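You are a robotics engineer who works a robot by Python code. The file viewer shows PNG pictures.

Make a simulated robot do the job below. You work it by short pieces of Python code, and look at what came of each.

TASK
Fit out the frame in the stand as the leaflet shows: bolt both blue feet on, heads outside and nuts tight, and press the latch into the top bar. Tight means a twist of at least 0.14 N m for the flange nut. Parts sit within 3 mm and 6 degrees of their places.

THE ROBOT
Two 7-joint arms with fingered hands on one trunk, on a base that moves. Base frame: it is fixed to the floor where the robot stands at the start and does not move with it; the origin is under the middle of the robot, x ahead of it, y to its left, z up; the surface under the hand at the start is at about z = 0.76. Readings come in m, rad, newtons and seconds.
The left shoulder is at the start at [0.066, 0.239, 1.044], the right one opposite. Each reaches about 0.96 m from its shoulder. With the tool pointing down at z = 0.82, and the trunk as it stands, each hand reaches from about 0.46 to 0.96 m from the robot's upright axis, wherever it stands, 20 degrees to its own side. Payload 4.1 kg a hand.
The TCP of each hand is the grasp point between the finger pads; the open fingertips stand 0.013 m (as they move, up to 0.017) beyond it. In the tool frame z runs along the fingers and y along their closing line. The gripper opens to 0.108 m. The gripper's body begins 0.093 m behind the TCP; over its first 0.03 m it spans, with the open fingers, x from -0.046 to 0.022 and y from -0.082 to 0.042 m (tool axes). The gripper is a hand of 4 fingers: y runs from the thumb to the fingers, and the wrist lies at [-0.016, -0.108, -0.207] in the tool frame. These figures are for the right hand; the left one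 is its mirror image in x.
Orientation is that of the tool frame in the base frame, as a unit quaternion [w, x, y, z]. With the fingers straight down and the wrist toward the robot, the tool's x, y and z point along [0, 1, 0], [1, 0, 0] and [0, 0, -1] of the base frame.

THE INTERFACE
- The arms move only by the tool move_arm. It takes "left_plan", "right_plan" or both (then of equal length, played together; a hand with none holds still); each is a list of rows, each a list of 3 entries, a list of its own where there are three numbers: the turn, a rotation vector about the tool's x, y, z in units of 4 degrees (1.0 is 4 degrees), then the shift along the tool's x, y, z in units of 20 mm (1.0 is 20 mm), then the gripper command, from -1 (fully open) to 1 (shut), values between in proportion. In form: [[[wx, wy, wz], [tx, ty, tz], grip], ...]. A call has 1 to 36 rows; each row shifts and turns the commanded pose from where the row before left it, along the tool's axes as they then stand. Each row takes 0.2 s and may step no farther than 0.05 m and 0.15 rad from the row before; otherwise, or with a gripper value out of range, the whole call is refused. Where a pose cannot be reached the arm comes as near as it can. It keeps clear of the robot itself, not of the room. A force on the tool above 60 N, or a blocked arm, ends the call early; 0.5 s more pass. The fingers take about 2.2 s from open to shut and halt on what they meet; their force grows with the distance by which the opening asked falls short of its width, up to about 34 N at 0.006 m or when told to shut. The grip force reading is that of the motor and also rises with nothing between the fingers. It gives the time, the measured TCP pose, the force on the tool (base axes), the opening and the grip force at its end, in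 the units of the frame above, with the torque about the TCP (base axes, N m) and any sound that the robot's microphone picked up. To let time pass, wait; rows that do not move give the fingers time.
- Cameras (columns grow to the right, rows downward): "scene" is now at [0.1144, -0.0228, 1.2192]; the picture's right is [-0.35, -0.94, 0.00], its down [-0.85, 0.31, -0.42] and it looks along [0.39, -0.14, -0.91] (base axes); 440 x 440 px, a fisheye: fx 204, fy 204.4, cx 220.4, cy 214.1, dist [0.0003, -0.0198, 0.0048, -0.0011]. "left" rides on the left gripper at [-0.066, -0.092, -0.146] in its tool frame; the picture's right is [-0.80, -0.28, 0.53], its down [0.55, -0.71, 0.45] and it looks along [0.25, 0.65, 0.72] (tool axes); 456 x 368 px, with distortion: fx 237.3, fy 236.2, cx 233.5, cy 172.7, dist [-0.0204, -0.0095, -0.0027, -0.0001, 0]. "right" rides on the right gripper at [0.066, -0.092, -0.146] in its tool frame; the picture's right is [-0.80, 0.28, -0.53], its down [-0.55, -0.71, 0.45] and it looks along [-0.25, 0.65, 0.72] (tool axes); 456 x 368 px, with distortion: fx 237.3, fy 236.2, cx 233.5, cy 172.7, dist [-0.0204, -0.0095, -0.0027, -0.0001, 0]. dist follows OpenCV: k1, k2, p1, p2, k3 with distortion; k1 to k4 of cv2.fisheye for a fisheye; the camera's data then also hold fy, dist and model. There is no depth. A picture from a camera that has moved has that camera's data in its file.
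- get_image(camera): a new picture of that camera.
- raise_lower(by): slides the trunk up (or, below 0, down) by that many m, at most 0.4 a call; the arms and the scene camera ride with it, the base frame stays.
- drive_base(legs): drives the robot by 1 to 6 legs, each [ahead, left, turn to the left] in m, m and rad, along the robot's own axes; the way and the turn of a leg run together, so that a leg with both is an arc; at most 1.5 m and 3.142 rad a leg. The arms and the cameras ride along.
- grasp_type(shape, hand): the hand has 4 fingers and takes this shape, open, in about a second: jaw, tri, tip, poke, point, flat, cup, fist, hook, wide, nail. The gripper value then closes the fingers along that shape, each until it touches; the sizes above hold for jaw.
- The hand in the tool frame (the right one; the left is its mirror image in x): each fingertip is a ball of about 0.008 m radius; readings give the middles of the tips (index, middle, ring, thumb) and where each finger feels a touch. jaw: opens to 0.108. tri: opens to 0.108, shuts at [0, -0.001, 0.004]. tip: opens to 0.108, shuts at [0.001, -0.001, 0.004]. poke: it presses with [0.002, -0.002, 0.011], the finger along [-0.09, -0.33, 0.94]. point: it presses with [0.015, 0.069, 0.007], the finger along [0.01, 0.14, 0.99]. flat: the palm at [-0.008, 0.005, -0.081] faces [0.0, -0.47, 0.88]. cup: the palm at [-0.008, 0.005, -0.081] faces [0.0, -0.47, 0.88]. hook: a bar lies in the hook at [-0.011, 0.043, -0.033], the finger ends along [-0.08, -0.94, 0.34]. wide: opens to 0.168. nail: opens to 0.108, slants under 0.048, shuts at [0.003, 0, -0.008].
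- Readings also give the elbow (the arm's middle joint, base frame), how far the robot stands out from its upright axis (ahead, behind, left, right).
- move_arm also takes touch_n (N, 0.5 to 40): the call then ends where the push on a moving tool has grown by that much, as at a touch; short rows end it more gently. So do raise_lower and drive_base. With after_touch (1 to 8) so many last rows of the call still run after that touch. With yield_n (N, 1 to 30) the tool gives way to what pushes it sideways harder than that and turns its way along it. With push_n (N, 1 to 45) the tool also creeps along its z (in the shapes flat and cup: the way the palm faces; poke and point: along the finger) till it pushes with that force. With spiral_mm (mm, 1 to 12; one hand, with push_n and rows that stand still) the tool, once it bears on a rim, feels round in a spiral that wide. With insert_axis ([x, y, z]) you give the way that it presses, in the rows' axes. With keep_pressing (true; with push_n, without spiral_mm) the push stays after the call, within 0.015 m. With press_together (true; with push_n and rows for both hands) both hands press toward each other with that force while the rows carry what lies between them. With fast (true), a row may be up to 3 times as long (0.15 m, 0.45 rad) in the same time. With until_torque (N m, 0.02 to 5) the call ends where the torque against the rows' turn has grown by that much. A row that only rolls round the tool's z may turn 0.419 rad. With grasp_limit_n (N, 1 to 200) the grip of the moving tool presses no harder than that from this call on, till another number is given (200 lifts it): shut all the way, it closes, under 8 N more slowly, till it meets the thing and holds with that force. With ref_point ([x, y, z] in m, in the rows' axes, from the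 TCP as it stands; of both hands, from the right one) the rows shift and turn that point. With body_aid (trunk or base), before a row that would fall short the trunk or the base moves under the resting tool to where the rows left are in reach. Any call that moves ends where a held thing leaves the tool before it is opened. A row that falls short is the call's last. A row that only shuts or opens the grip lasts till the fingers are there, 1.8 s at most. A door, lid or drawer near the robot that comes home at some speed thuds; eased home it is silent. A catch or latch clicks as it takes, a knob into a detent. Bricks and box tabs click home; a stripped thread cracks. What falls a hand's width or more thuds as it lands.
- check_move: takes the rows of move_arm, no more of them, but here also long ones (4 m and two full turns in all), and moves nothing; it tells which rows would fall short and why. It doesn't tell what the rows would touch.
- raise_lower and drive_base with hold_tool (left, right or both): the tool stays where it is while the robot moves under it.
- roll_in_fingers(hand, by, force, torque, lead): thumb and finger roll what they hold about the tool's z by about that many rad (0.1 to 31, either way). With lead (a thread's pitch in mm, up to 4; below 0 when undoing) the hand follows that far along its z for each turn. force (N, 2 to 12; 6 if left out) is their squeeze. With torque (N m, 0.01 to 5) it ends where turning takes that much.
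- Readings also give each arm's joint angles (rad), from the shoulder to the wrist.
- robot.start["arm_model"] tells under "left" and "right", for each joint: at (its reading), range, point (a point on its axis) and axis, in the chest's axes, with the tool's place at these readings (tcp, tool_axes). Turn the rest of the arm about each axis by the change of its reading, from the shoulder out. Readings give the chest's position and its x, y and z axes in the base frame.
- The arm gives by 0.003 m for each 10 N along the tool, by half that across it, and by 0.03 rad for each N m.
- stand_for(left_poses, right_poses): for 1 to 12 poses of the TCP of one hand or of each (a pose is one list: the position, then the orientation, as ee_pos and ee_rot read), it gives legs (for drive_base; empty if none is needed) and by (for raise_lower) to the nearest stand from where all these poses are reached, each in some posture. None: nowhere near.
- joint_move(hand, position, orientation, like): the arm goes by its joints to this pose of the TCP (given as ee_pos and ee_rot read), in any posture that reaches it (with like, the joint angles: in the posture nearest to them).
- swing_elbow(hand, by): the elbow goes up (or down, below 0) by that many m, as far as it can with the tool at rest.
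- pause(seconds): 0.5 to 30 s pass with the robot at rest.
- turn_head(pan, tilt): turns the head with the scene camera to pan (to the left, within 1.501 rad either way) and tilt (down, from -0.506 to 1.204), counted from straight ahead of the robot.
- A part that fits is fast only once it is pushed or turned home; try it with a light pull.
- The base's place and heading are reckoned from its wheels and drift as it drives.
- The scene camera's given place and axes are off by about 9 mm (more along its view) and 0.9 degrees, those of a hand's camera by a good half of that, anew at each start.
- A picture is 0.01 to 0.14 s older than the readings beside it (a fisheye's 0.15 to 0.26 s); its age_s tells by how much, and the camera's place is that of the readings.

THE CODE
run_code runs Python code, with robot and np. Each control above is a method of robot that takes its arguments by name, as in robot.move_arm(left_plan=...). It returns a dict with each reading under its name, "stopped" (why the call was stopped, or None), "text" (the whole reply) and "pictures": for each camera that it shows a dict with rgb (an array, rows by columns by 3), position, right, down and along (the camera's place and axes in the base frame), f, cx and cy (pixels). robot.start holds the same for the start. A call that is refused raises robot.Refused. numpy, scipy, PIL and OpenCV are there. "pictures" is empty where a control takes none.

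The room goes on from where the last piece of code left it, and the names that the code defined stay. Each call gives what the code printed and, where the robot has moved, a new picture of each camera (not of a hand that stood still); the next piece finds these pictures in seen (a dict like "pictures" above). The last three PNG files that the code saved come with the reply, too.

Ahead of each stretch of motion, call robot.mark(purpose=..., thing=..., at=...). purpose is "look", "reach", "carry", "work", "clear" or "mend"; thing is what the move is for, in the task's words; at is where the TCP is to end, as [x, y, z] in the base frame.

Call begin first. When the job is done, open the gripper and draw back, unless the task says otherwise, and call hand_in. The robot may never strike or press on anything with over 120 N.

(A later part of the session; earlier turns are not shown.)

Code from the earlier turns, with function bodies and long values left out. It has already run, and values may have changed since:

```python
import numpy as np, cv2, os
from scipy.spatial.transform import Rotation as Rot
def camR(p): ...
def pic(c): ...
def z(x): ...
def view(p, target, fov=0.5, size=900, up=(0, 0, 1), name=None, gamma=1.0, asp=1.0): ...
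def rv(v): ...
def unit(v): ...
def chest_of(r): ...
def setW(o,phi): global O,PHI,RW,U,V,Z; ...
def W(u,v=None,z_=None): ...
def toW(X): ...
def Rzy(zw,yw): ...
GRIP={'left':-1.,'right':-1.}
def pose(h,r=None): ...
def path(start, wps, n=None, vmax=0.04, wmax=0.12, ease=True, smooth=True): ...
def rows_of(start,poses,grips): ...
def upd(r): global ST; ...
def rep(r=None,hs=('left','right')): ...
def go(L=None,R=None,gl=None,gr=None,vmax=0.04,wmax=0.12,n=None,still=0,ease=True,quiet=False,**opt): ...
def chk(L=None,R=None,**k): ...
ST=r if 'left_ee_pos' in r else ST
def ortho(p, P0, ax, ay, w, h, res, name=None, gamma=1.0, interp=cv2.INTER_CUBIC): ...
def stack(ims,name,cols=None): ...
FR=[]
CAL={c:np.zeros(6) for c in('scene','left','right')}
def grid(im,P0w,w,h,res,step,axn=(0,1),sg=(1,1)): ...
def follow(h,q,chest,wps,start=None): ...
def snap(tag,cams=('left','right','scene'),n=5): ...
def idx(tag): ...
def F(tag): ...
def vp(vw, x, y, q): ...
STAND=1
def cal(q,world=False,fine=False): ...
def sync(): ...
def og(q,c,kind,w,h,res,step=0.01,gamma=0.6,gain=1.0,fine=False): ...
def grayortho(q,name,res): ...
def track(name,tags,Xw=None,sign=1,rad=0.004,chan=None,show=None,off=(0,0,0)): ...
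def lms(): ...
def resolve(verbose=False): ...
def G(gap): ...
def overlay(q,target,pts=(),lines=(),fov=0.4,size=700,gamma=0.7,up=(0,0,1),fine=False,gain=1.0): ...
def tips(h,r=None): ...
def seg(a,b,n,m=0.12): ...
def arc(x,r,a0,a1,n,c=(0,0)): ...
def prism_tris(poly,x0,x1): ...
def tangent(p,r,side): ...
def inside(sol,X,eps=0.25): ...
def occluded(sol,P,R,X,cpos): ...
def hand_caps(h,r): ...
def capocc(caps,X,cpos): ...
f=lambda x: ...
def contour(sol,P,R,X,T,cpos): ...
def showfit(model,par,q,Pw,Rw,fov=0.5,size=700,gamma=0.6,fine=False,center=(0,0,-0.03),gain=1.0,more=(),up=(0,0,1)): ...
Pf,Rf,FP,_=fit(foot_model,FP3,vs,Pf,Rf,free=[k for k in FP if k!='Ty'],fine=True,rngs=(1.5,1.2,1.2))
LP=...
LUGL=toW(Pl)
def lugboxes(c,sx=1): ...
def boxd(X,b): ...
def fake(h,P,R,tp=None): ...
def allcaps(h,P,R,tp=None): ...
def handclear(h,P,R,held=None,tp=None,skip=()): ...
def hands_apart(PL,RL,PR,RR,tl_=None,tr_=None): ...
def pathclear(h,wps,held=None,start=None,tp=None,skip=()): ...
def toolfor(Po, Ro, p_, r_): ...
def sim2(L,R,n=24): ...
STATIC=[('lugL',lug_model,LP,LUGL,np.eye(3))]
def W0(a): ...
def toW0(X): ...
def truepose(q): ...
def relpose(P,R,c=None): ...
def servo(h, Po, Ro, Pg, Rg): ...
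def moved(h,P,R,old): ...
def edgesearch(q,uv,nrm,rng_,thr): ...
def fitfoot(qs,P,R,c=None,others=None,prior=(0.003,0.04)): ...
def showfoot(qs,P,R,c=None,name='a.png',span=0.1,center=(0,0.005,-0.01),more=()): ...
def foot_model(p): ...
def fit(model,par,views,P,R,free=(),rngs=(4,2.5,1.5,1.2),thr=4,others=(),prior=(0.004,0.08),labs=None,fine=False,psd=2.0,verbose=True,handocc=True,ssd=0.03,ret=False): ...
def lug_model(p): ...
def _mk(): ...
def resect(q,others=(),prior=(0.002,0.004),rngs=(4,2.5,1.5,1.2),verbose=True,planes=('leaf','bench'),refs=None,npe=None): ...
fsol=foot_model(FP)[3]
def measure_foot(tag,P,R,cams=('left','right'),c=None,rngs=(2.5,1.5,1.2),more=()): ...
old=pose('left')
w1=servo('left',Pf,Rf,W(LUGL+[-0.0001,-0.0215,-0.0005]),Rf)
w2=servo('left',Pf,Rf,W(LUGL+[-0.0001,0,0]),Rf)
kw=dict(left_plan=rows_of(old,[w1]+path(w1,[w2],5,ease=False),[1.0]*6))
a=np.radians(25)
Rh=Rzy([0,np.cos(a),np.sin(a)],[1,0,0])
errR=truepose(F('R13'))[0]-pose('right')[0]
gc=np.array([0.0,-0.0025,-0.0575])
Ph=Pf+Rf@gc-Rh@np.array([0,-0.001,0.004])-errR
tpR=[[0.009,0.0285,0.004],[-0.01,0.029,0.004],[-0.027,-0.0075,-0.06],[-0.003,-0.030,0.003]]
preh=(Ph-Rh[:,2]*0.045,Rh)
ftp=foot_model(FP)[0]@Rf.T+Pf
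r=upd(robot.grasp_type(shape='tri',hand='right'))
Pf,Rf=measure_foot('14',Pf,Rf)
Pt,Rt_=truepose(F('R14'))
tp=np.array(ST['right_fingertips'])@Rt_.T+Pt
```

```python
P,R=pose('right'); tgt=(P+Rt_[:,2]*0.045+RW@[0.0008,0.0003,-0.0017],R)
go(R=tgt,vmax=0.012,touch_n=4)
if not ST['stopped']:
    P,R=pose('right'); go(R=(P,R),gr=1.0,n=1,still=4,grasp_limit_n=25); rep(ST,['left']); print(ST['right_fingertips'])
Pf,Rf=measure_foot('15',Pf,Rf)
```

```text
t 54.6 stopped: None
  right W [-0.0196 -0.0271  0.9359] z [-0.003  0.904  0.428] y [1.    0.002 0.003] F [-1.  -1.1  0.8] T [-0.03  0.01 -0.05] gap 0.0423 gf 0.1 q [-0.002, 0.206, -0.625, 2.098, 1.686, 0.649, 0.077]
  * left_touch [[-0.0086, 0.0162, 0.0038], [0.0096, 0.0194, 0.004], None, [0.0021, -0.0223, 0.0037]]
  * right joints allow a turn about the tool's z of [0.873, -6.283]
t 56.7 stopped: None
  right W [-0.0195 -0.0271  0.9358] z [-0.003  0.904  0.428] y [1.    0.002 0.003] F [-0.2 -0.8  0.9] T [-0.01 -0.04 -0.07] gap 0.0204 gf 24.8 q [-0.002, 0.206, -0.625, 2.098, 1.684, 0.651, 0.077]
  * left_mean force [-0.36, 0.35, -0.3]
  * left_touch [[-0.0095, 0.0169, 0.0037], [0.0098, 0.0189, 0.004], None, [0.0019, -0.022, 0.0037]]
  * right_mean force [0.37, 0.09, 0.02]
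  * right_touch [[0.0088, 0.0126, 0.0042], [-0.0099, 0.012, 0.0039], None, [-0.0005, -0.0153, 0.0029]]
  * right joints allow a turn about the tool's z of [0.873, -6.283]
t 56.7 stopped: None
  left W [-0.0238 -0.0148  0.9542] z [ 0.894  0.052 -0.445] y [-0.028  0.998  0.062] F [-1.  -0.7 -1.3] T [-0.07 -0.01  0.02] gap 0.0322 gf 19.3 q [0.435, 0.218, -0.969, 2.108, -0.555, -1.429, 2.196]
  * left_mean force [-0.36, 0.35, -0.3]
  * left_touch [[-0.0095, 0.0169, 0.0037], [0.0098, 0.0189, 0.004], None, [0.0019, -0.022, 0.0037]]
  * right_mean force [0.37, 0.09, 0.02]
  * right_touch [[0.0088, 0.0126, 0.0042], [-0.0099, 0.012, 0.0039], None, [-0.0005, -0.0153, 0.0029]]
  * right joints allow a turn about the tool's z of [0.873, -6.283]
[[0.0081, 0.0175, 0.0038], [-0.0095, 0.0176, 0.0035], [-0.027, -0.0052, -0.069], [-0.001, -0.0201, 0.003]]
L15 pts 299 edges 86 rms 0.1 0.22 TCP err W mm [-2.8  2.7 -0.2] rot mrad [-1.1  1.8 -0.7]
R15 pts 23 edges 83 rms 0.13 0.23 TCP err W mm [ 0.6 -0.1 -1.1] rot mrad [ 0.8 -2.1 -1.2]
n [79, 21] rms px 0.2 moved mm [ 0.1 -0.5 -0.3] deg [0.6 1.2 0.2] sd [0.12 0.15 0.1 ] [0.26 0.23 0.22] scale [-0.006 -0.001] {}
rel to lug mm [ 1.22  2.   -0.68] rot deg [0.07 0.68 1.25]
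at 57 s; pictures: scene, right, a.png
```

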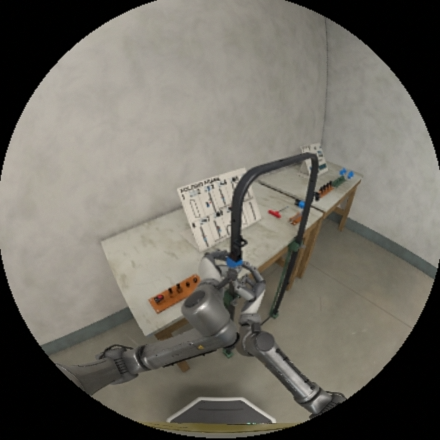

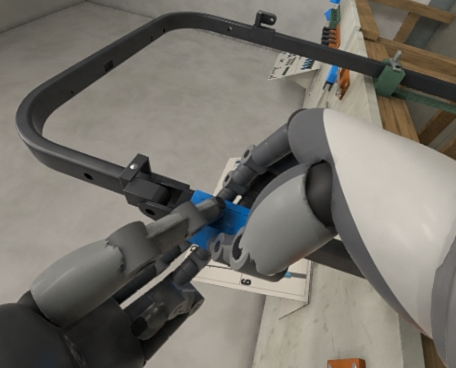

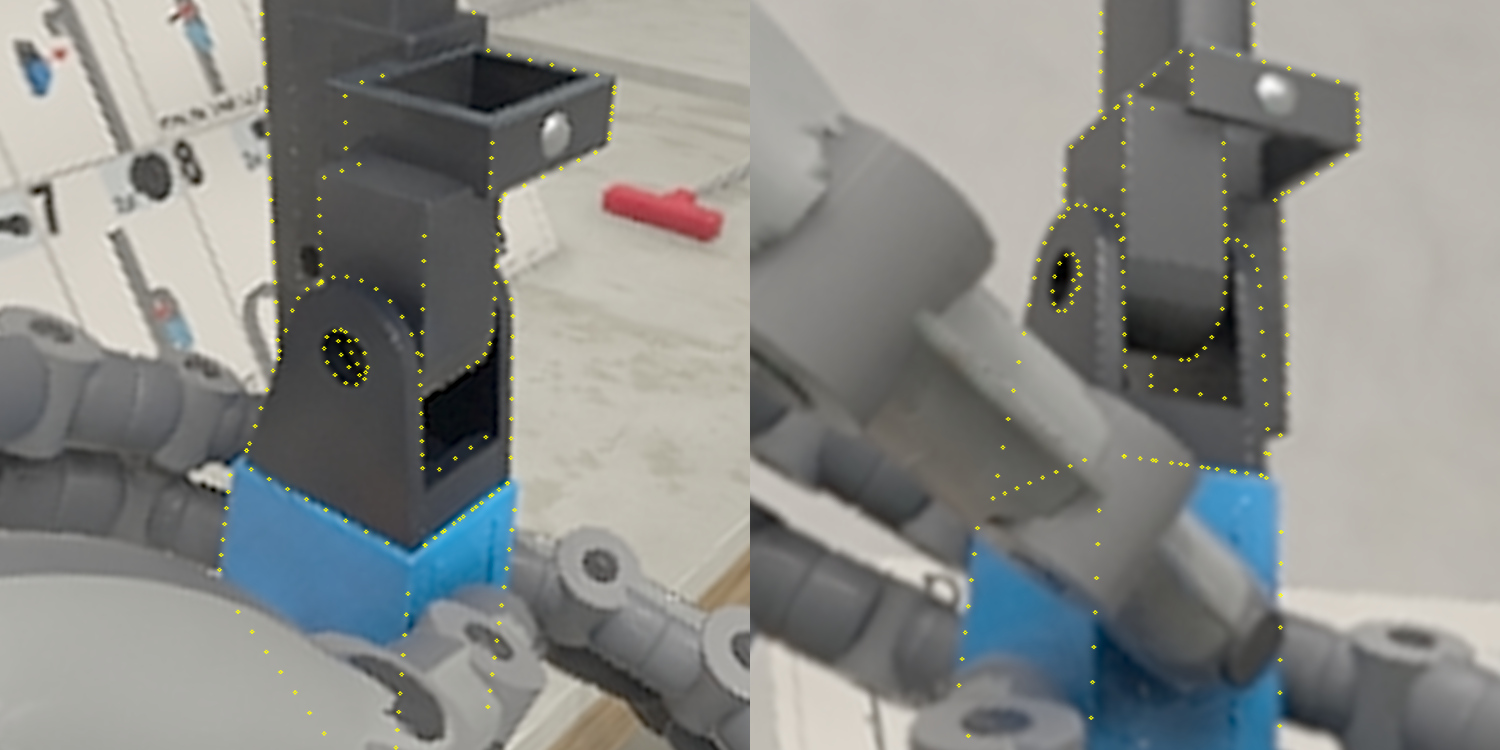

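```python
BP=dict(hh=8.0,rh=6.2,rs=3.9,L=16.0)
def cyl(x0,x1,r_,l,n=6,m=36,caps=(1,1)):
    E=[]
    for a in np.arange(m)*2*np.pi/m: E.append((*seg([x0,r_*np.cos(a),r_*np.sin(a)],[x1,r_*np.cos(a),r_*np.sin(a)],n,0.15),l))
    for x,c in zip((x0,x1),caps):
        if c: E.append((*arc(x,r_*0.97,0,2*np.pi*23/24,24),l+'rim'))
    return E,([(r_*np.cos(a),r_*np.sin(a)) for a in np.arange(m)*2*np.pi/m],x0,x1,None)
def bolt_model(p):
    E1,s1=cyl(-p['hh'],0,p['rh'],'head',3); E2,s2=cyl(0,p['L'],p['rs'],'shank',max(3,int(p.get('n',4))),caps=(0,p.get('tip',0))); E=E1+E2
    return np.vstack([e[0] for e in E])/1000,np.vstack([e[1] for e in E]),np.concatenate([[e[2]]*len(e[0]) for e in E]),[s1,s2]
def contour(sol,P,R,X,T,cpos,off=0.00012):
    d=X-cpos; d/=np.linalg.norm(d,axis=1)[:,None]; n=np.cross(d,T); n/=np.linalg.norm(n,axis=1)[:,None]+1e-9
    s=np.arange(-0.003,0.0031,0.0002); hit=[]; off=0.0004 if len(sol[0][0])<30 else 0.00012
    for sg in(-1,1): hit.append(inside(sol,((X+sg*off*n)[:,None]+s[None,:,None]*d[:,None]-P)@R,0.0).any(1))
    return ~(hit[0]&hit[1])
Rdown=RW@np.c_[[0,0,-1],[0,1,0],[1,0,0]]
ims=[]; BOLT={}
for nm,u0,tags in(('b1',-0.1945,('L6','L10','R4','R10')),('b2',-0.158,('L3','L6','L10','L4','R10'))):
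    vs_=[(F(t),None) for t in tags]
    P,R,pp,_=fit(bolt_model,BP,vs_,W(u0,0.128,0.797),Rdown,free=('hh','rh','rs'),fine=True,rngs=(3,2,1.2),prior=(0.003,0.02),ssd=0.003,handocc=False,psd=1.0)
    BOLT[nm]=toW(P); print(nm,toW(P),RW.T@R[:,0])
    ims+=[showfit(bolt_model,pp,q,P,R,0.06/np.linalg.norm(P-q['position']),300,fine=True,center=(0.005,0,0)) for q,_ in vs_]+([np.zeros((300,300,3))] if nm=='b1' else [])
stack(ims,'a.png',5)
```

```text
n [43, 26, 56, 54] rms px 0.2 moved mm [ 1.  -0.6  1.1] deg [ 0.1  0.6 -2.4] sd [0.07 0.05 0.22] [1.1  0.51 0.42] scale [ 0.002  0.    -0.001 -0.001] {'hh': (8.24, 0.27), 'rh': (6.11, 0.06), 'rs': (3.91, 0.07)}
b1 [-0.1935  0.1274  0.7981] [-0.0105 -0.0426 -0.999 ]
n [50, 50, 36, 47, 52] rms px 0.21 moved mm [-0.1 -0.8  1.3] deg [ 0.1  0.2 -2.9] sd [0.06 0.06 0.22] [1.08 0.42 0.44] scale [ 0.     0.001  0.001 -0.    -0.002] {'hh': (7.99, 0.26), 'rh': (6.15, 0.06), 'rs': (4.04, 0.07)}
b2 [-0.1581  0.1272  0.7983] [-0.0029 -0.05   -0.9987]
at 57 s; pictures: a.png
```

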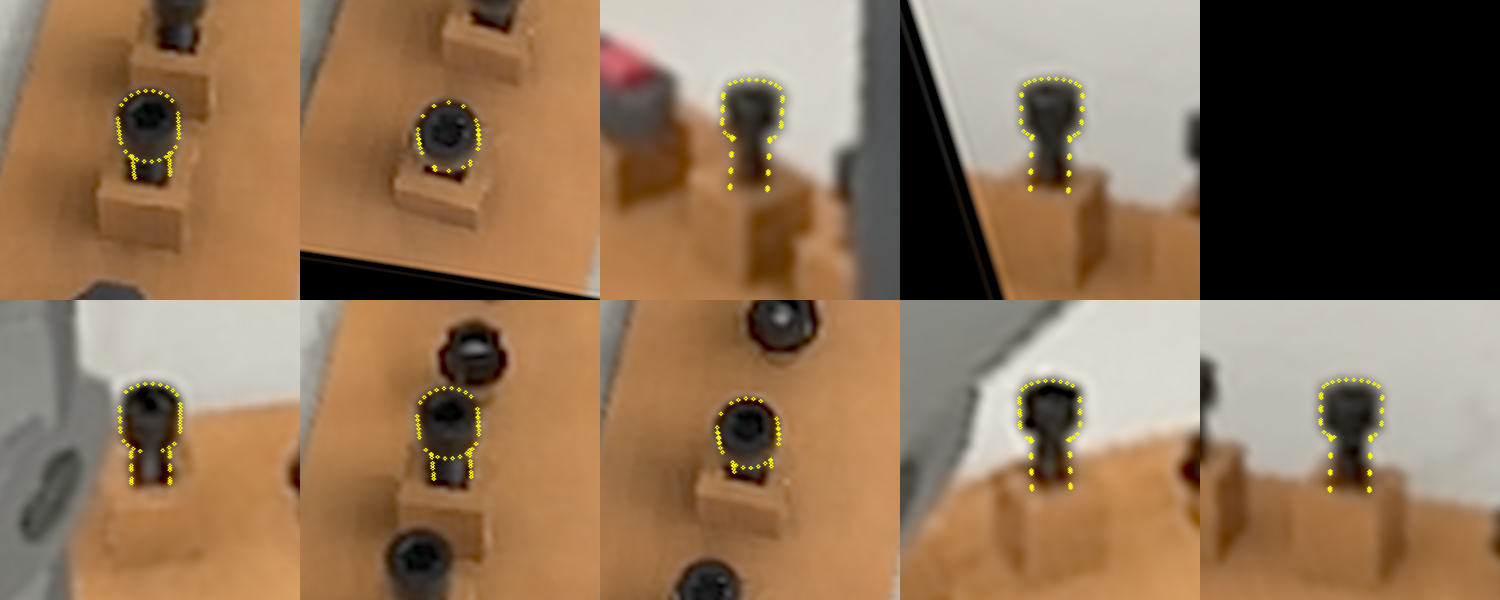

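```python
Rb=Rzy([0,0,-1],[0.5,0.866,0])
Pb=BOLT['b2']*[1,1,0]+[0,0.0003,0.8062-0.003+0.0035]
P,R=pose('left'); mid=path((P,R),[(P,Rb)],10,ease=False)
wp=[(P+RW@[-0.045,0,0.012],R),(W(-0.13,0.03,0.95),mid[3][1]),(W(-0.155,0.11,0.875),mid[8][1]),(W(Pb+[0,0,0.028]),Rb)]
tpo=[[-0.009,0.034,0.004],[0.01,0.035,0.004],[0.027,-0.0075,-0.06],[0.003,-0.036,0.003]]
print(handclear('left',*truepose(F('L15')),tp=tpo)); pathclear('left',wp,tp=tpo); chk(L=wp)
print(min(hands_apart(*x,*pose('right'),tl_=tpo) for x in path((P,R),wp,30)))
for x in follow('left',ST['left_joint angles'],chest_of(ST),wp): print(x)
```

```text
(0.0023, 'f1-postL')
    left (0.004, 'f1-postL')    left (0.0408, 'th1-lugL')    left (0.0509, 'f3-parts')    left (0.0158, 'th1-parts')
13 rows: every row is in reach
(0.0018, 'th1-th1')
(array([ 0.38,  0.28, -0.97,  2.24, -0.55, -1.48,  2.16]), np.float64(0.0), (np.float64(0.062), 'wr-lugL'), (array([-0.51, -0.05,  0.83]), array([-0.26, -0.13,  1.04])))
(array([ 0.5 ,  0.5 , -0.85,  2.42, -0.08, -1.72,  1.8 ]), np.float64(0.0), (np.float64(0.092), 'wr-lugL'), (array([-0.54,  0.03,  0.88]), array([-0.29, -0.06,  1.09])))
(array([ 0.66,  0.68, -0.87,  2.2 ,  0.32, -1.73,  1.43]), np.float64(0.0), (np.float64(0.119), 'wr-lugL'), (array([-0.55,  0.1 ,  0.95]), array([-0.24,  0.03,  1.08])))
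(array([ 0.67,  0.68, -0.94,  2.09,  0.33, -1.67,  1.35]), np.float64(0.0), (np.float64(0.122), 'wr-lugL'), (array([-0.55,  0.1 ,  0.95]), array([-0.23,  0.04,  1.04])))
at 57 s; pictures: scene
```

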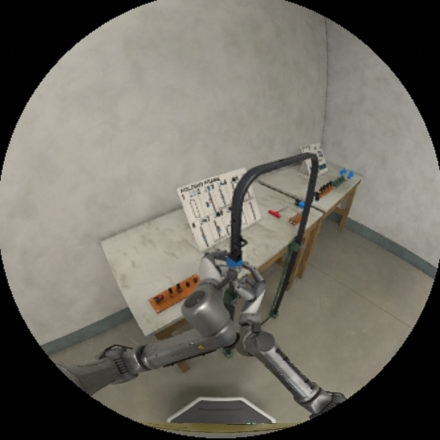

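```python
P,R=pose('left'); wp[0]=(P+RW@[-0.045,0,0.024],R)
robot.mark(purpose="clear", thing="first blue foot (left hand lets go)", at=wp[0][0].tolist())
go(L=(P,R),gl=G(0.051),n=1)
robot.mark(purpose="reach", thing="first bolt", at=W(Pb).tolist())
a=path(pose('left'),wp[:1],4)[:]; b=path(wp[0],wp[1:],12)
r=upd(robot.move_arm(left_plan=rows_of(pose('left'),a+b,[G(0.051)]*6+[G(0.032)]*10))); GRIP['left']=G(0.032); rep()
print(ST['left_fingertips'])
F16=snap('16',('left','right'))
resect(F('L16'))
vs_=[(F('L16'),None)]
ims=[]
for nm in('b1','b2'):
    P,R,pp,_=fit(bolt_model,BP,vs_,W(BOLT[nm]),Rdown,fine=True,rngs=(3,2,1.2),prior=(0.002,0.005))
    print(nm,toW(P)-BOLT[nm])
stack([overlay(F('L16'),W(BOLT['b2']),[(x,0.008) for x in np.array(ST['left_fingertips'])@truepose(F('L16'))[1].T+truepose(F('L16'))[0]]+[(W(BOLT[k]+[0,0,0.008]),0.006) for k in BOLT],fov=0.7,size=750,fine=True),view(cal(F('R16')),W(LUGL+[0,0,-0.02]),0.6,750,gamma=0.6)['rgb']],'a.png')
```

```text
t 59.2 stopped: None
  left W [-0.0249 -0.0155  0.9544] z [ 0.894  0.051 -0.445] y [-0.026  0.998  0.063] F [-1.  -0.1 -0.2] T [ 0.    0.01 -0.03] gap 0.0505 gf 0.1 q [0.435, 0.215, -0.97, 2.107, -0.559, -1.431, 2.194]
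  * left_mean force [-0.07, 0.06, -0.3]
  * right_mean force [0.04, 0.07, -0.09]
  * right_touch [[0.0098, 0.012, 0.004], [-0.01, 0.0124, 0.0045], None, [-0.0012, -0.0144, 0.0035]]
  * left joints allow a turn about the tool's z of [4.538, -0.698]
t 62.9 stopped: None
  left W [-0.1595  0.1248  0.8341] z [ 0.006 -0.008 -1.   ] y [ 0.498  0.867 -0.004] F [-0.4 -0.1 -0.3] T [ 0.03  0.05 -0.02] gap 0.0326 gf 0.1 q [0.66, 0.677, -0.925, 2.108, 0.319, -1.684, 1.353]
  right W [-0.02   -0.0267  0.9358] z [-0.003  0.904  0.427] y [1.    0.003 0.001] F [-0.5 -0.2  0.5] T [-0.02  0.01  0.  ] gap 0.02 gf 25.1 q [-0.003, 0.208, -0.625, 2.1, 1.686, 0.649, 0.075]
  * right_touch [[0.0106, 0.0118, 0.0041], [-0.0102, 0.0126, 0.0043], None, [-0.0005, -0.0155, 0.0035]]
  * left joints allow a turn about the tool's z of [4.538, -1.396]
[[-0.0085, 0.0229, 0.004], [0.01, 0.0242, 0.0042], [0.0271, -0.0078, -0.0603], [0.002, -0.0247, 0.003]]
L16 pts 88 edges 0 rms 0.2 None TCP err W mm [-1.3  4.1 -1.3] rot mrad [2.4 2.7 0.6]
Traceback (most recent call last):
  File "code52", line 14, in <module>
    P,R,pp,_=fit(bolt_model,BP,vs_,W(BOLT[nm]),Rdown,fine=True,rngs=(3,2,1.2),prior=(0.002,0.005))
             ~~~^^^^^^^^^^^^^^^^^^^^^^^^^^^^^^^^^^^^^^^^^^^^^^^^^^^^^^^^^^^^^^^^^^^^^^^^^^^^^^^^^^
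  File "code42", line 39, in fit
    s_=least_squares(res,x,x_scale=np.r_[[1e-3]*3,[0.02]*3,np.ones(nf),np.full(nv,0.01)],max_nfev=20); x=s_.x
  File "code42", line 37, in res
    o=np.concatenate(o); o=o/(1+(o/(rg*1.3))**2)**0.42
ValueError: need at least one array to concatenate
at 63 s; pictures: scene, left
```

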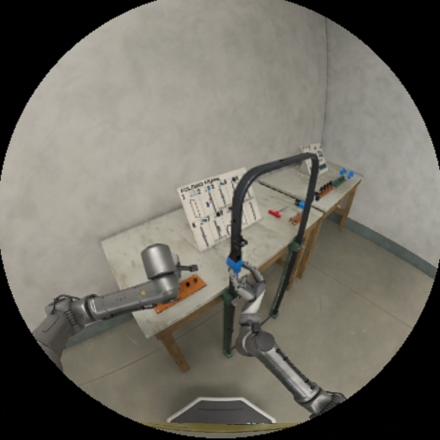

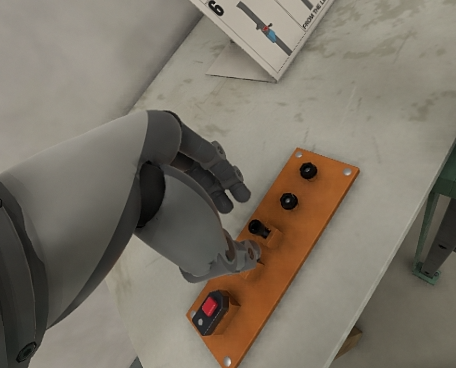

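```python
TP=dict(a=110.5,b=36.0,h=6.0)
def tray_model(p):
    a,b,h=p['a'],p['b'],p['h']; E=[]
    for z_ in(0,-h):
        for y in(-b,b): E.append((*seg([-a,y,z_],[a,y,z_],24,0.02),'plate'))
        for x in(-a,a): E.append((*seg([x,-b,z_],[x,b,z_],14,0.05),'plate'))
    sol=[([(-b,-h),(b,-h),(b,0),(-b,0)],-a,a,None),([(-13,0),(13,0),(13,35),(-13,35)],-103,-55,None),([(-10,0),(10,0),(10,44),(-10,44)],-37,20,None),([(-10,0),(10,0),(10,23),(-10,23)],35,92,None)]
    return np.vstack([e[0] for e in E])/1000,np.vstack([e[1] for e in E]),np.concatenate([[e[2]]*len(e[0]) for e in E]),sol
vs_=[(F(t),None) for t in('L3','L6','L10','R4','R10','L4')]
Ptr,Rtr,TP,_=fit(tray_model,TP,vs_,W(-0.1675,0.128,0.7645),RW,free=('a','b','h'),fine=True,rngs=(2.5,1.5,1.2),prior=(0.002,0.003),ssd=0.001,psd=1.0)
TRAY=toW(Ptr); print(TRAY,np.degrees(Rot.from_matrix(RW.T@Rtr).as_rotvec()))
STATIC.append(('tray',tray_model,TP,TRAY,RW.T@Rtr))
for t in('L3','L6','L10','R4','R10','L4','L16'): resect(F(t)) if t in('L10','R10','L16') else None
vs_=[(F(t),None) for t in('L3','L6','L10','L4','R10','L16')]
P,R,pp,_=fit(bolt_model,BP,vs_,W(BOLT['b2']),Rdown,free=('hh','rh','rs'),fine=True,rngs=(2,1.2),prior=(0.002,0.02),ssd=0.003,handocc=False,psd=0.5)
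BOLT['b2']=toW(P); print(BOLT['b2'],RW.T@R[:,0]); BP.update(hh=8.0,rh=6.25,rs=3.95)
Pt,Rt_=truepose(F('L16')); print('true TCP',toW(Pt))
stack([overlay(F('L16'),W(BOLT['b2']),[(x,0.008) for x in np.array(ST['left_fingertips'])@Rt_.T+Pt]+[(W(BOLT[k]+[0,0,0.008]),0.006) for k in BOLT],fov=0.7,size=750,fine=True),showfit(tray_model,TP,F('L16'),Ptr,Rtr,1.1,750,0.8,True,(0,0,0),more=[(bolt_model,BP,P,R)])],'a.png')
```

```text
n [61, 93, 63, 42, 20, 52] rms px 0.19 moved mm [-0.4 -0.8  1.8] deg [ 0.1  0.1 -0.2] sd [0.07 0.05 0.18] [0.14 0.06 0.04] scale [ 0.001 -0.002 -0.    -0.     0.     0.001] {'a': (109.92, 0.09), 'b': (35.91, 0.05), 'h': (6.74, 0.24)}
[-0.1679  0.1272  0.7663] [ 0.1037  0.0974 -0.2476]
L10 pts 166 edges 189 rms 0.14 0.22 TCP err W mm [-0.2  1.4  0.8] rot mrad [ 1.3 -1.4 -0.2]
R10 pts 124 edges 189 rms 0.19 0.21 TCP err W mm [ 0.3  0.7 -0.6] rot mrad [0.7 0.5 0.8]
L16 pts 88 edges 53 rms 0.22 0.11 TCP err W mm [-1.8  3.8 -1.5] rot mrad [3.  0.4 0.1]
n [50, 49, 37, 47, 52, 43] rms px 0.22 moved mm [-0.1 -0.  -0. ] deg [ 0.1  0.6 -2.9] sd [0.04 0.06 0.19] [1.06 0.31 0.42] scale [-0.     0.001  0.001 -0.001 -0.001  0.001] {'hh': (8.25, 0.22), 'rh': (6.15, 0.05), 'rs': (4.16, 0.06)}
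[-0.1582  0.1271  0.7982] [-0.0101 -0.0511 -0.9986]
true TCP [-0.1613  0.1286  0.8326]
at 63 s; pictures: a.png
```

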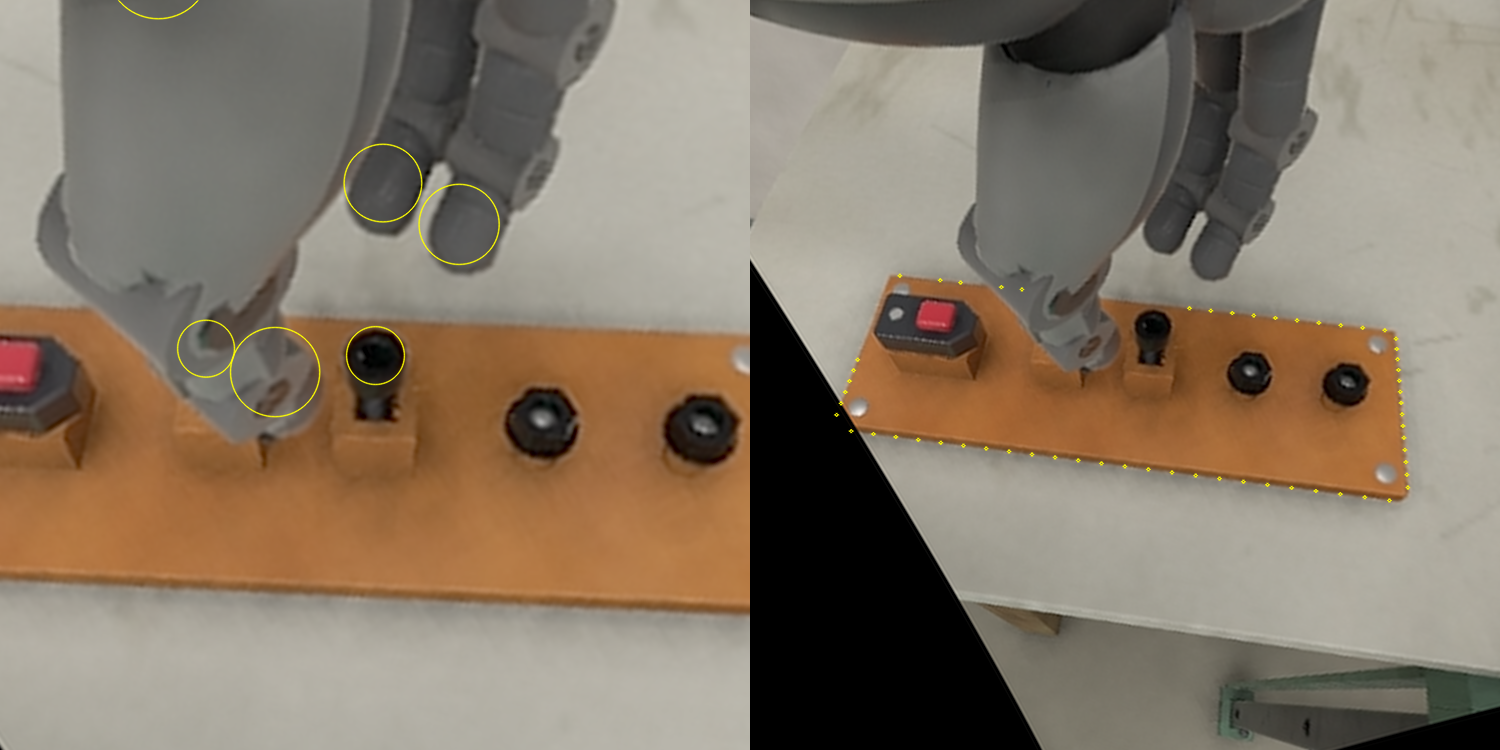

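```python
def toolcam(q):
    # the camera in its own hand's tool frame
    c=cal(dict(q,stand=STAND)); P,R=pose(q['cam'],q['st']); C=R.T@camR(c); o=dict(c); o.update(position=R.T@(c['position']-P),right=C[:,0],down=C[:,1],along=C[:,2]); return o
tl_,tr_=toolcam(F('L3')),toolcam(F('R3'))
print(tl_['position'],tr_['position'],tl_['along'],tr_['along'])
ims=[]
for c0 in([0.0,0.061,0.004],[-0.007,-0.061,0.002]):
    c0=np.array(c0); d=unit(c0-np.array([0.066,-0.092,-0.146])); ax=unit(np.cross(d,[0,0,-1])); ay=np.cross(ax,d); M=np.array([-1,1,1])
    a=ortho(tr_,c0,ax,ay,0.07,0.07,0.00014,gamma=0.7); b=ortho(tl_,c0*M,ax*M,ay*M,0.07,0.07,0.00014,gamma=0.7)
    for im,h,m in((a,'right',1),(b,'left',M)):
        im=np.ascontiguousarray(im.astype(np.uint8)); cam=(tr_ if h=='right' else tl_)['position']*m
        for t in np.array(robot.start['right_fingertips']):
            X=cam+(t-cam)*((c0-cam)@d)/((t-cam)@d); cv2.circle(im,(int(250+(X-c0)@ax/0.00014),int(250-(X-c0)@ay/0.00014)),57,(255,255,0),1)
        ims.append(grid(im,[0,0],0.07,0.07,0.00014,0.01))
stack(ims,'a.png',2)
```

```text
[-0.0633 -0.0941 -0.1539] [ 0.0628 -0.093  -0.1491] [0.249  0.6496 0.7183] [-0.2558  0.6493  0.7162]
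at 63 s; pictures: a.png
```

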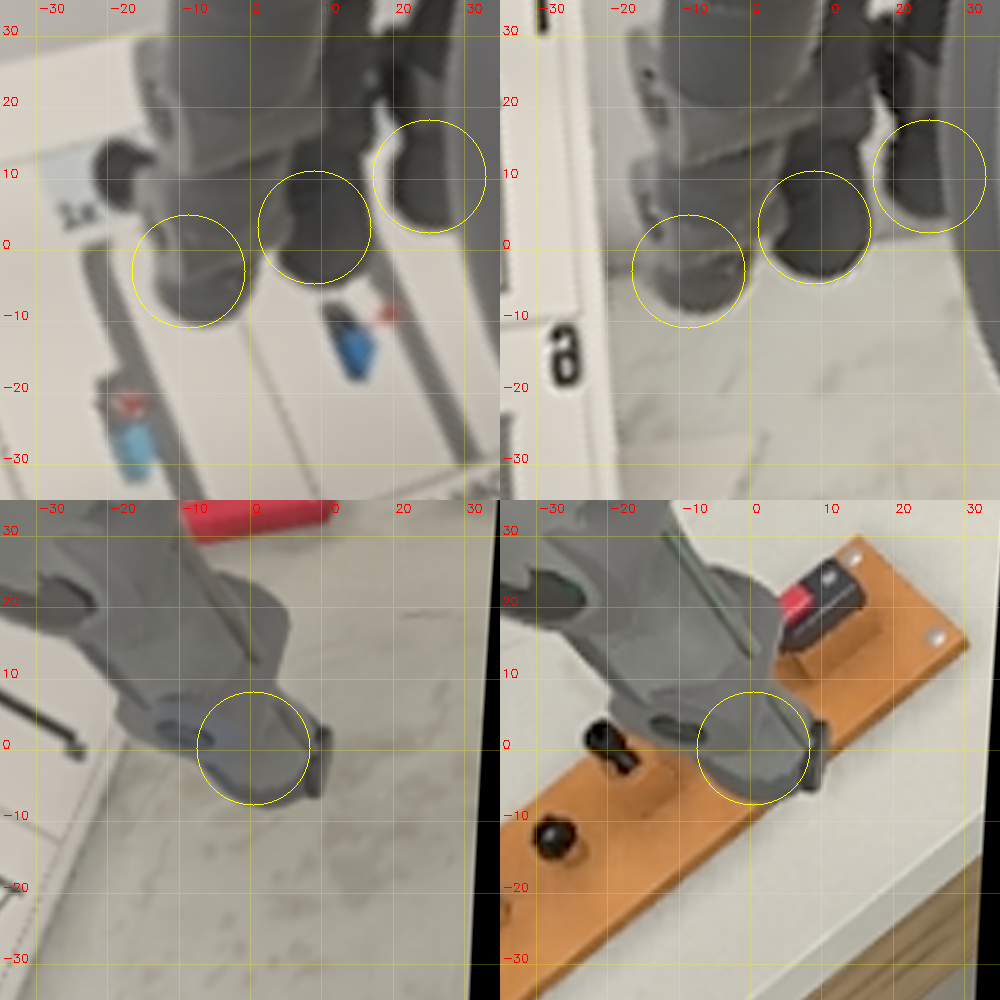

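```python
MOUNT={}
for h in('left','right'):
    q=robot.start['pictures'][h]; P0,R0_=pose(h,robot.start); MOUNT[h]=(R0_.T@(q['position']-P0),R0_.T@camR(q)); print(h,MOUNT[h][0])
for q in FR:
    if q['cam']!='scene':
        P,R=pose(q['cam'],q['st']); print(q['tag'],(R.T@(q['position']-P)*1000).round(1),(Rot.from_matrix((R@MOUNT[q['cam']][1]).T@camR(q)).as_rotvec()*1000).round(1),end=' | ')
print(); print(pic('left')['position'],pic('left')['position'],F('L16')['position'],seen['left']['position'])
```

```text
left [-0.0659 -0.0929 -0.1458]
right [ 0.0661 -0.0904 -0.1469]
R2 [  65.7  -91.2 -144.9] [-0.8  0.3 -3.4] | L3 [ -64.2  -91.  -147.3] [-1.3 -0.1  0.7] | R3 [  65.9  -91.  -144.3] [-2.3  3.4 -4.2] | L2 [ -65.3  -92.6 -146.6] [-1.9  1.9  1.4] | L4 [ -65.6  -90.7 -145.7] [-2.9  1.5  1.7] | R4 [  65.3  -91.9 -146.6] [-0.8  0.1 -2.9] | L5 [ -65.1  -93.7 -146.1] [-3.1  2.2  1.6] | R5 [  65.1  -89.7 -146.3] [-2.3  0.2 -1.9] | L6 [ -65.6  -92.7 -147.1] [-0.7  1.4  0.2] | R6 [  65.9  -91.8 -146.5] [-0.3 -1.4 -3.3] | L7 [ -65.8  -92.8 -146.1] [ 1.  -0.4  2. ] | R7 [  66.8  -91.5 -146.1] [-1.2  0.4 -3.2] | L8 [ -65.8  -93.  -146.4] [-1.9  3.3  0.1] | L9 [ -66.4  -91.  -145.7] [-1.8  3.9  0.9] | L10 [ -67.4  -92.4 -146.2] [-0.2  1.3 -0.5] | R10 [  65.8  -92.4 -145.7] [-0.4  0.9 -4.3] | L11 [ -65.6  -91.2 -145.3] [-3.   0.7  2.4] | R11 [  66.7  -91.6 -145.5] [-1.5  0.9 -3.9] | L12 [ -64.1  -92.1 -147.3] [-1.4  5.  -1.1] | R12 [  66.8  -91.6 -145.5] [-1.5  1.  -4. ] | L13 [ -64.5  -91.7 -146.2] [-1.5  3.4  0.2] | R13 [  66.8  -91.6 -145.5] [-1.3  0.9 -4. ] | L14 [ -64.5  -91.9 -146.2] [-1.2  3.2 -0.6] | R14 [  65.9  -91.  -146.4] [-2.2  2.  -2.5] | L15 [ -64.   -90.9 -146.9] [-1.2  3.8  0.7] | R15 [  66.6  -92.4 -145.5] [-0.8  1.2 -1.2] | L16 [ -66.1  -92.6 -146.5] [-0.5  2.7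  0.1] | R16 [  66.2  -92.4 -145.5] [-0.5 -0.9 -2. ] | 
[0.2578 0.8081 0.9816] [0.2578 0.8081 0.9816] [0.2578 0.8081 0.9816] [0.2578 0.8081 0.9816]
at 63 s; pictures: none, as the robot has not moved
```

```python
for h in('left','right'):
    ps=[];rs=[]
    for q in FR:
        if q['cam']==h:
            P,R=pose(h,q['st']); ps.append(R.T@(q['position']-P)); rs.append(R.T@camR(q))
    pm,rm=np.mean(ps,0),Rot.from_matrix(rs).mean().as_matrix(); print(h,pm)
    MOUNT[h]=(pm+rm@CAL[h][:3],rm@rv(CAL[h][3:]))
def toolcam(q):
    p_,C=MOUNT[q['cam']]; o=dict(q); o.update(position=p_,right=C[:,0],down=C[:,1],along=C[:,2]); return o
def truepose(q):
    b=cal(q,fine=True); p_,C=MOUNT[q['cam']]; R=camR(b)@C.T; return b['position']-R@p_,R
def tipcheck(tags,ks,name='a.png'):
    ims=[]
    for k in ks:
        for t in tags:
            q=F(t); h=q['cam']; tc=toolcam(q); M=np.array([1 if h=='right' else -1,1,1]); tp=np.array(q['st'][h+'_fingertips'])*M; c0=tp[k]; cam=tc['position']*M
            d=unit(c0-cam); ax=unit(np.cross(d,[0,0,-1])); ay=np.cross(ax,d)
            im=np.ascontiguousarray(ortho(tc,c0*M,ax*M,ay*M,0.045,0.045,0.00012,gamma=0.7).astype(np.uint8))
            for x in tp:
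                X=cam+(x-cam)*((c0-cam)@d)/((x-cam)@d); cv2.circle(im,(int(187+(X-c0)@ax/0.00012),int(187-(X-c0)@ay/0.00012)),67,(255,255,0),1)
            cv2.putText(im,t,(4,360),0,0.6,(255,0,0),1); ims.append(im)
    stack(ims,name,len(tags))
tipcheck(['R3','R14','L3','L16'],[0,3])
```

```text
left [-0.0653 -0.092  -0.1464]
right [ 0.0661 -0.0915 -0.1457]
at 63 s; pictures: a.png
```

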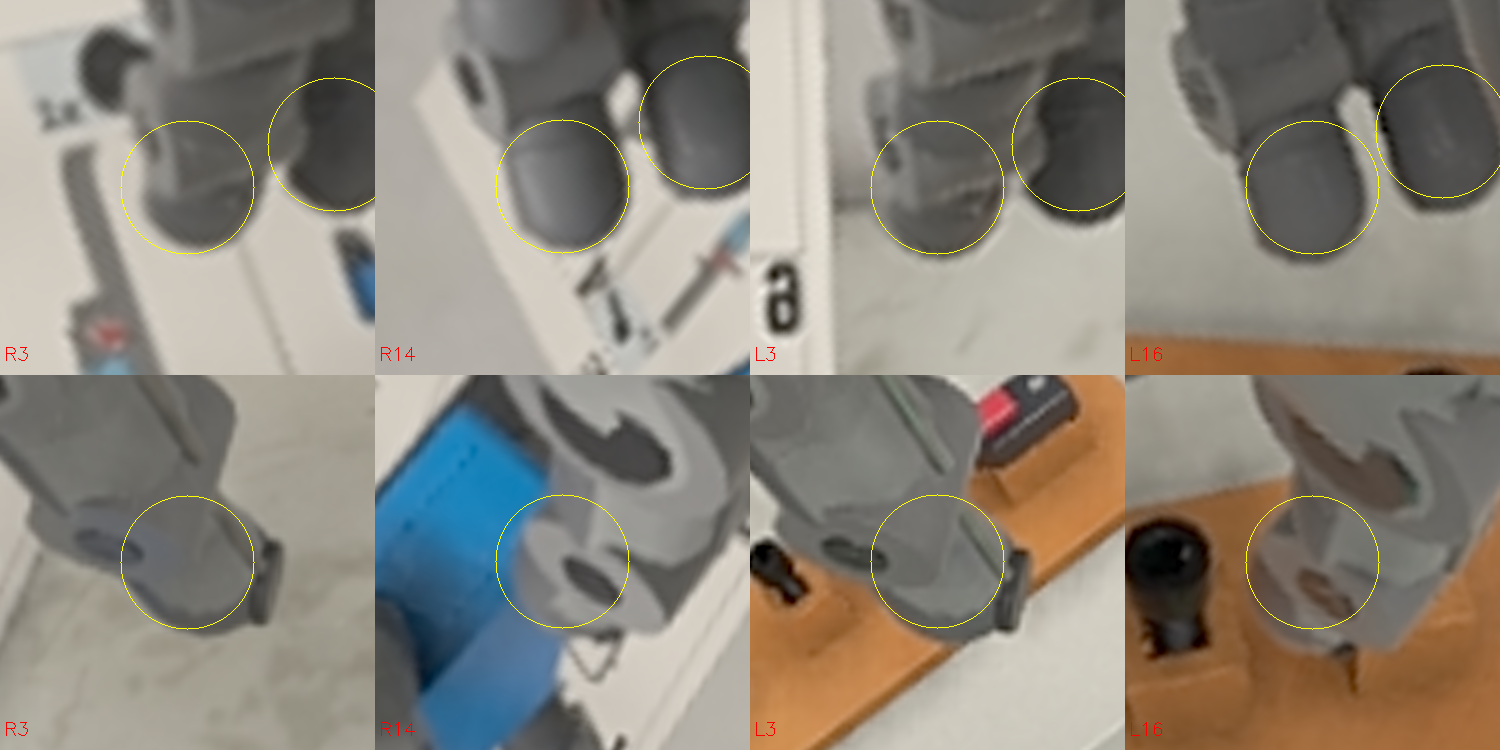

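```python
d=unit(np.array([0,0.0,0.004])-np.array([0.066,-0.092,-0.146])); ax=unit(np.cross(d,[0,0,-1])); ay=np.cross(ax,d)
MOUNT['left']=(MOUNT['left'][0]+0.0009*ay*[-1,1,1],MOUNT['left'][1]); MOUNT['right']=(MOUNT['right'][0]-0.0006*ay-0.0004*ax,MOUNT['right'][1])
Pt,Rt_=truepose(F('L16')); print('true TCP',toW(Pt),RW.T@Rt_[:,2])
head=BOLT['b2']+[0,0.0002,0.008-0.003]
gp=np.array([0.0007,-0.0018,0.0036])     # where the head's axis ends up between three pads
goal=W(head)-Rb@gp
tg=servo('left',Pt,Rt_,goal,Rb); print((RW.T@(tg[0]-pose('left')[0])*1000).round(1))
w1=(tg[0]+[0,0,0.012],tg[1])
go(L=[w1,tg],vmax=0.008,touch_n=3)
F17=snap('17',('left',)); resect(F('L17')); Pt,Rt_=truepose(F('L17')); print('head in tool',Rt_.T@(W(head)-Pt)*1000)
stack([overlay(F('L17'),W(BOLT['b2']),[(x,0.008) for x in np.array(ST['left_fingertips'])@Rt_.T+Pt]+[(W(BOLT[k]+[0,0,0.008]),0.006) for k in BOLT],fov=0.6,size=750,fine=True)],'a.png')
```

```text
true TCP [-0.1607  0.127   0.8322] [ 0.0063 -0.0051 -1.    ]
[  4.    1.5 -25.4]
t 64.5 stopped: None
  left W [-0.1558  0.1275  0.8087] z [-0.003 -0.001 -1.   ] y [ 0.498  0.867 -0.002] F [0.7 0.6 0.3] T [-0.   -0.02  0.01] gap 0.0326 gf 0.0 q [0.639, 0.661, -0.951, 2.053, 0.279, -1.632, 1.349]
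  * right_touch [[0.0106, 0.0114, 0.0038], [-0.0099, 0.0125, 0.0038], None, [-0.0005, -0.0148, 0.0033]]
  * left joints allow a turn about the tool's z of [4.363, -0.524]
L17 pts 77 edges 46 rms 0.22 0.12 TCP err W mm [-1.1  3.  -1.3] rot mrad [ 1.6 -1.4  1.3]
head in tool [-0.4168 -3.4124  4.1248]
at 65 s; pictures: scene, left, a.png
```

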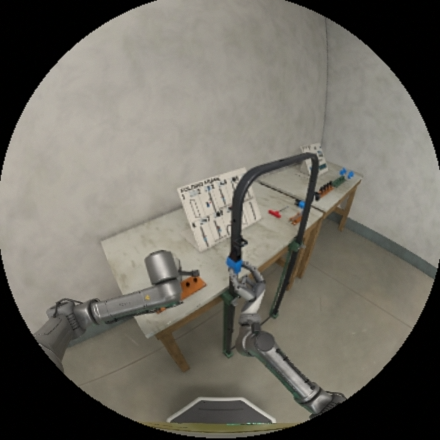

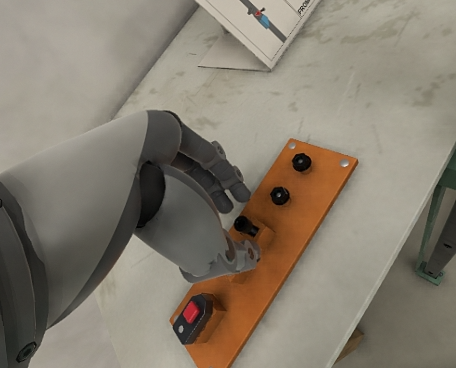

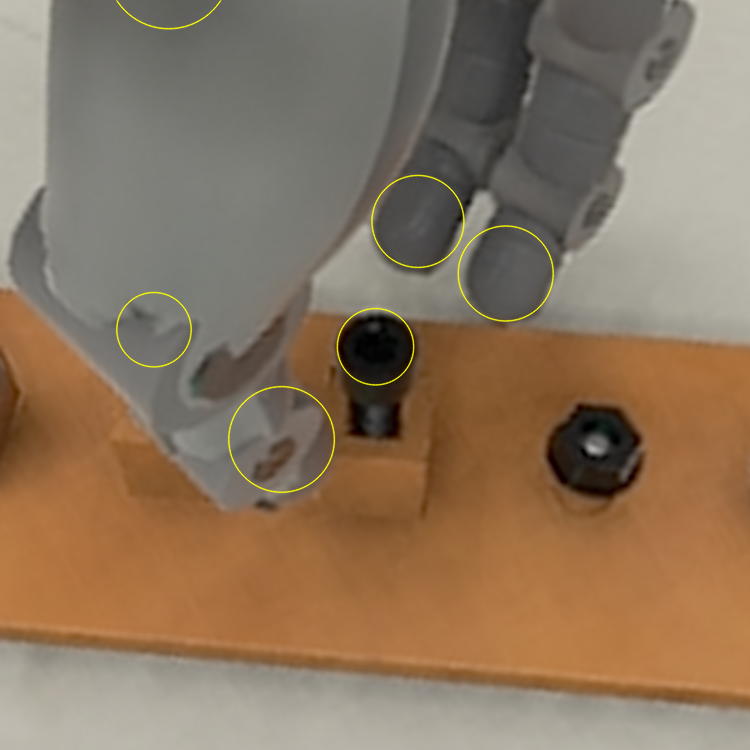

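```python
P,R=pose('left'); d=Rt_.T@(W(head)-Pt)-np.array([0.0008,0.0006,0.0036])
go(L=(P+R@d,R),n=2,quiet=True)
go(L=pose('left'),gl=1.0,n=1,still=4,grasp_limit_n=12); print(ST['left_fingertips'])
F18=snap('18',('left',)); resect(F('L18')); Pt,Rt_=truepose(F('L18')); print('head in tool',Rt_.T@(W(head)-Pt)*1000)
stack([showfit(bolt_model,BP,F('L18'),W(BOLT['b2']),Rdown,0.5,750,0.6,True,(0,0,0))],'a.png')
```

```text
t 68.2 stopped: None
  left W [-0.1559  0.1228  0.8075] z [-0.003 -0.001 -1.   ] y [ 0.498  0.867 -0.002] F [-0.  -0.2  0.1] T [-0.03 -0.05 -0.02] gap 0.0056 gf 8.7 q [0.634, 0.656, -0.955, 2.059, 0.271, -1.639, 1.354]
  * left_mean force [-0.11, 0.19, 0.17]
  * left_touch [[-0.004, 0.0039, 0.0037], [0.006, 0.0047, 0.0042], None, [0.0007, -0.0064, 0.0047]]
  * right_mean force [0.08, 0.1, -0.06]
  * right_touch [[0.0093, 0.0121, 0.0034], [-0.0092, 0.0117, 0.0037], None, [-0.0009, -0.0157, 0.0035]]
  * left joints allow a turn about the tool's z of [4.538, -0.524]
[[-0.0092, 0.0063, 0.0044], [0.0098, 0.0079, 0.0045], [0.0267, -0.005, -0.0694], [-0.001, -0.0118, 0.0033]]
L18 pts 79 edges 47 rms 0.23 0.12 TCP err W mm [-1.4  3.1 -1.3] rot mrad [ 1.1 -2.6  0.9]
head in tool [1.4755 0.8789 2.9708]
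at 68 s; pictures: scene, left, a.png
```

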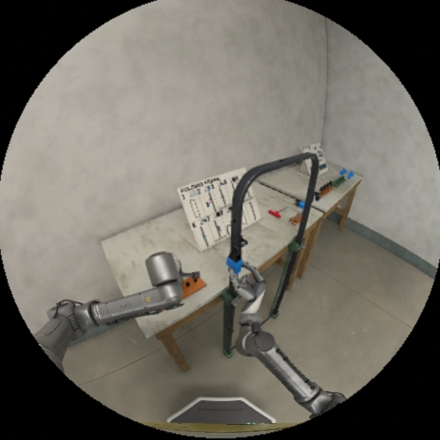

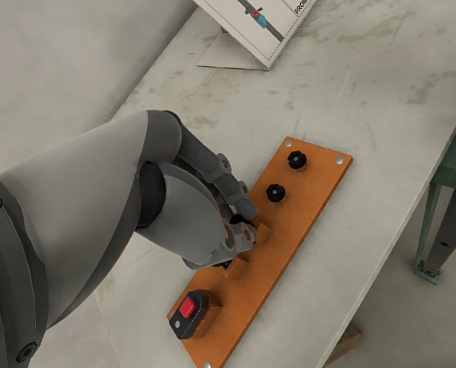

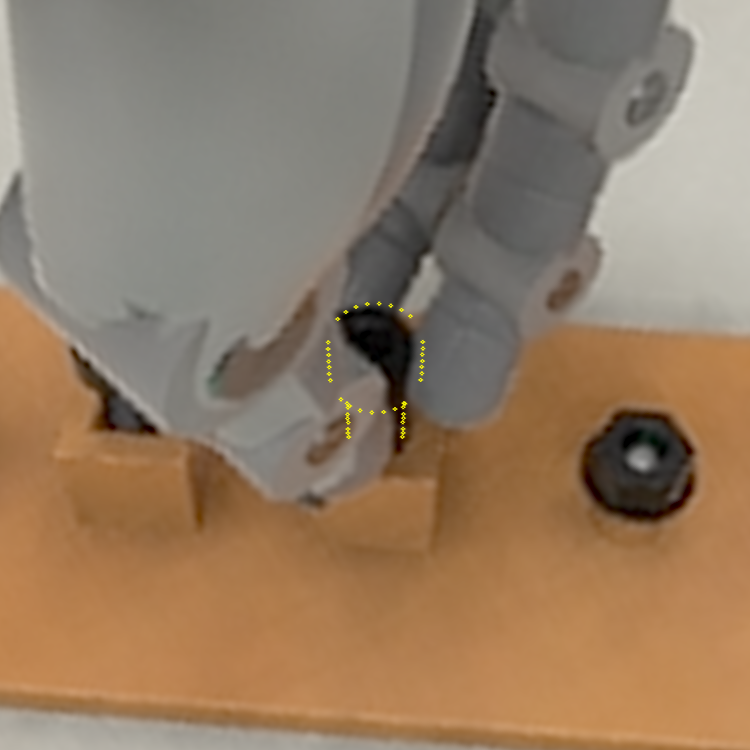

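```python
robot.mark(purpose="carry", thing="first bolt", at=W(LUGL+[-0.05,0,0]).tolist())
P,R=pose('left'); go(L=(P+[0,0,0.04],R),n=5,ease=False,touch_n=5)
F19=snap('19',('left',)); print(ST['left_fingertips'])
Rins=Rzy([1,0,0],[0,1,0]); errL=np.array([-0.0025,0.0025,-0.0005])
Ppre=W(LUGL+[-0.0122-0.012-0.035-0.008,0,0]-errL)-Rins@[0.001,0,0]
P,R=pose('left'); mid=path((P,R),[(P,Rins)],10,ease=False)
wp=[(W(-0.15,0.09,0.90),mid[2][1]),(W(-0.125,0.0,0.985),mid[7][1]),(Ppre,Rins)]
heldB=np.array([[0,0,z_] for z_ in np.linspace(0,0.045,6)])
pathclear('left',wp,heldB); chk(L=wp); print(min(hands_apart(*x,*pose('right')) for x in path((P,R),wp,30)))
for x in follow('left',ST['left_joint angles'],chest_of(ST),wp): print(x)
tc=toolcam(F('L19')); stack([view(tc,[0,0,0.02],0.45,750,up=(0,0,-1),gamma=0.6)['rgb']],'a.png')
```

```text
t 70.2 stopped: None
  left W [-0.1572  0.1222  0.8464] z [-0.001 -0.004 -1.   ] y [ 0.498  0.867 -0.004] F [ 0.3  0.3 -0.4] T [ 0.03 -0.02  0.04] gap 0.005 gf 8.8 q [0.684, 0.672, -0.92, 2.119, 0.337, -1.719, 1.354]
  * left_touch [[-0.0037, 0.0046, 0.0038], [0.0059, 0.0053, 0.0046], None, [0.0005, -0.0053, 0.0041]]
  * right_touch [[0.0084, 0.0112, 0.0046], [-0.0092, 0.0123, 0.0032], None, [-0.0019, -0.0149, 0.0027]]
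  * left joints allow a turn about the tool's z of [4.538, -1.222]
[[-0.0097, 0.0068, 0.0042], [0.0106, 0.0095, 0.0042], [0.0268, -0.0046, -0.0711], [-0.0016, -0.012, 0.0013]]
    left (0.0, 'held-parts')    left (0.0555, 'held-lugL')    left (0.0118, 'held-lugL')
16 rows: every row is in reach
(0.0417, 'f3-th1')
(array([ 0.48,  0.66, -0.76,  2.31,  0.18, -1.52,  1.59]), np.float64(0.0), (np.float64(0.125), 'wr-lugL'), (array([-0.59,  0.06,  0.91]), array([-0.3 ,  0.01,  1.07])))
(array([ 0.13,  0.32, -0.75,  2.4 , -0.45, -1.12,  1.98]), np.float64(0.0), (np.float64(0.144), 'wr-lugL'), (array([-0.59, -0.1 ,  0.81]), array([-0.34, -0.09,  1.03])))
(array([-0.02,  0.05, -0.74,  2.19, -0.79, -0.75,  2.23]), np.float64(0.0), (np.float64(0.112), 'wr-lugL'), (array([-0.56, -0.21,  0.79]), array([-0.29, -0.13,  0.98])))
at 70 s; pictures: scene, left, a.png
```

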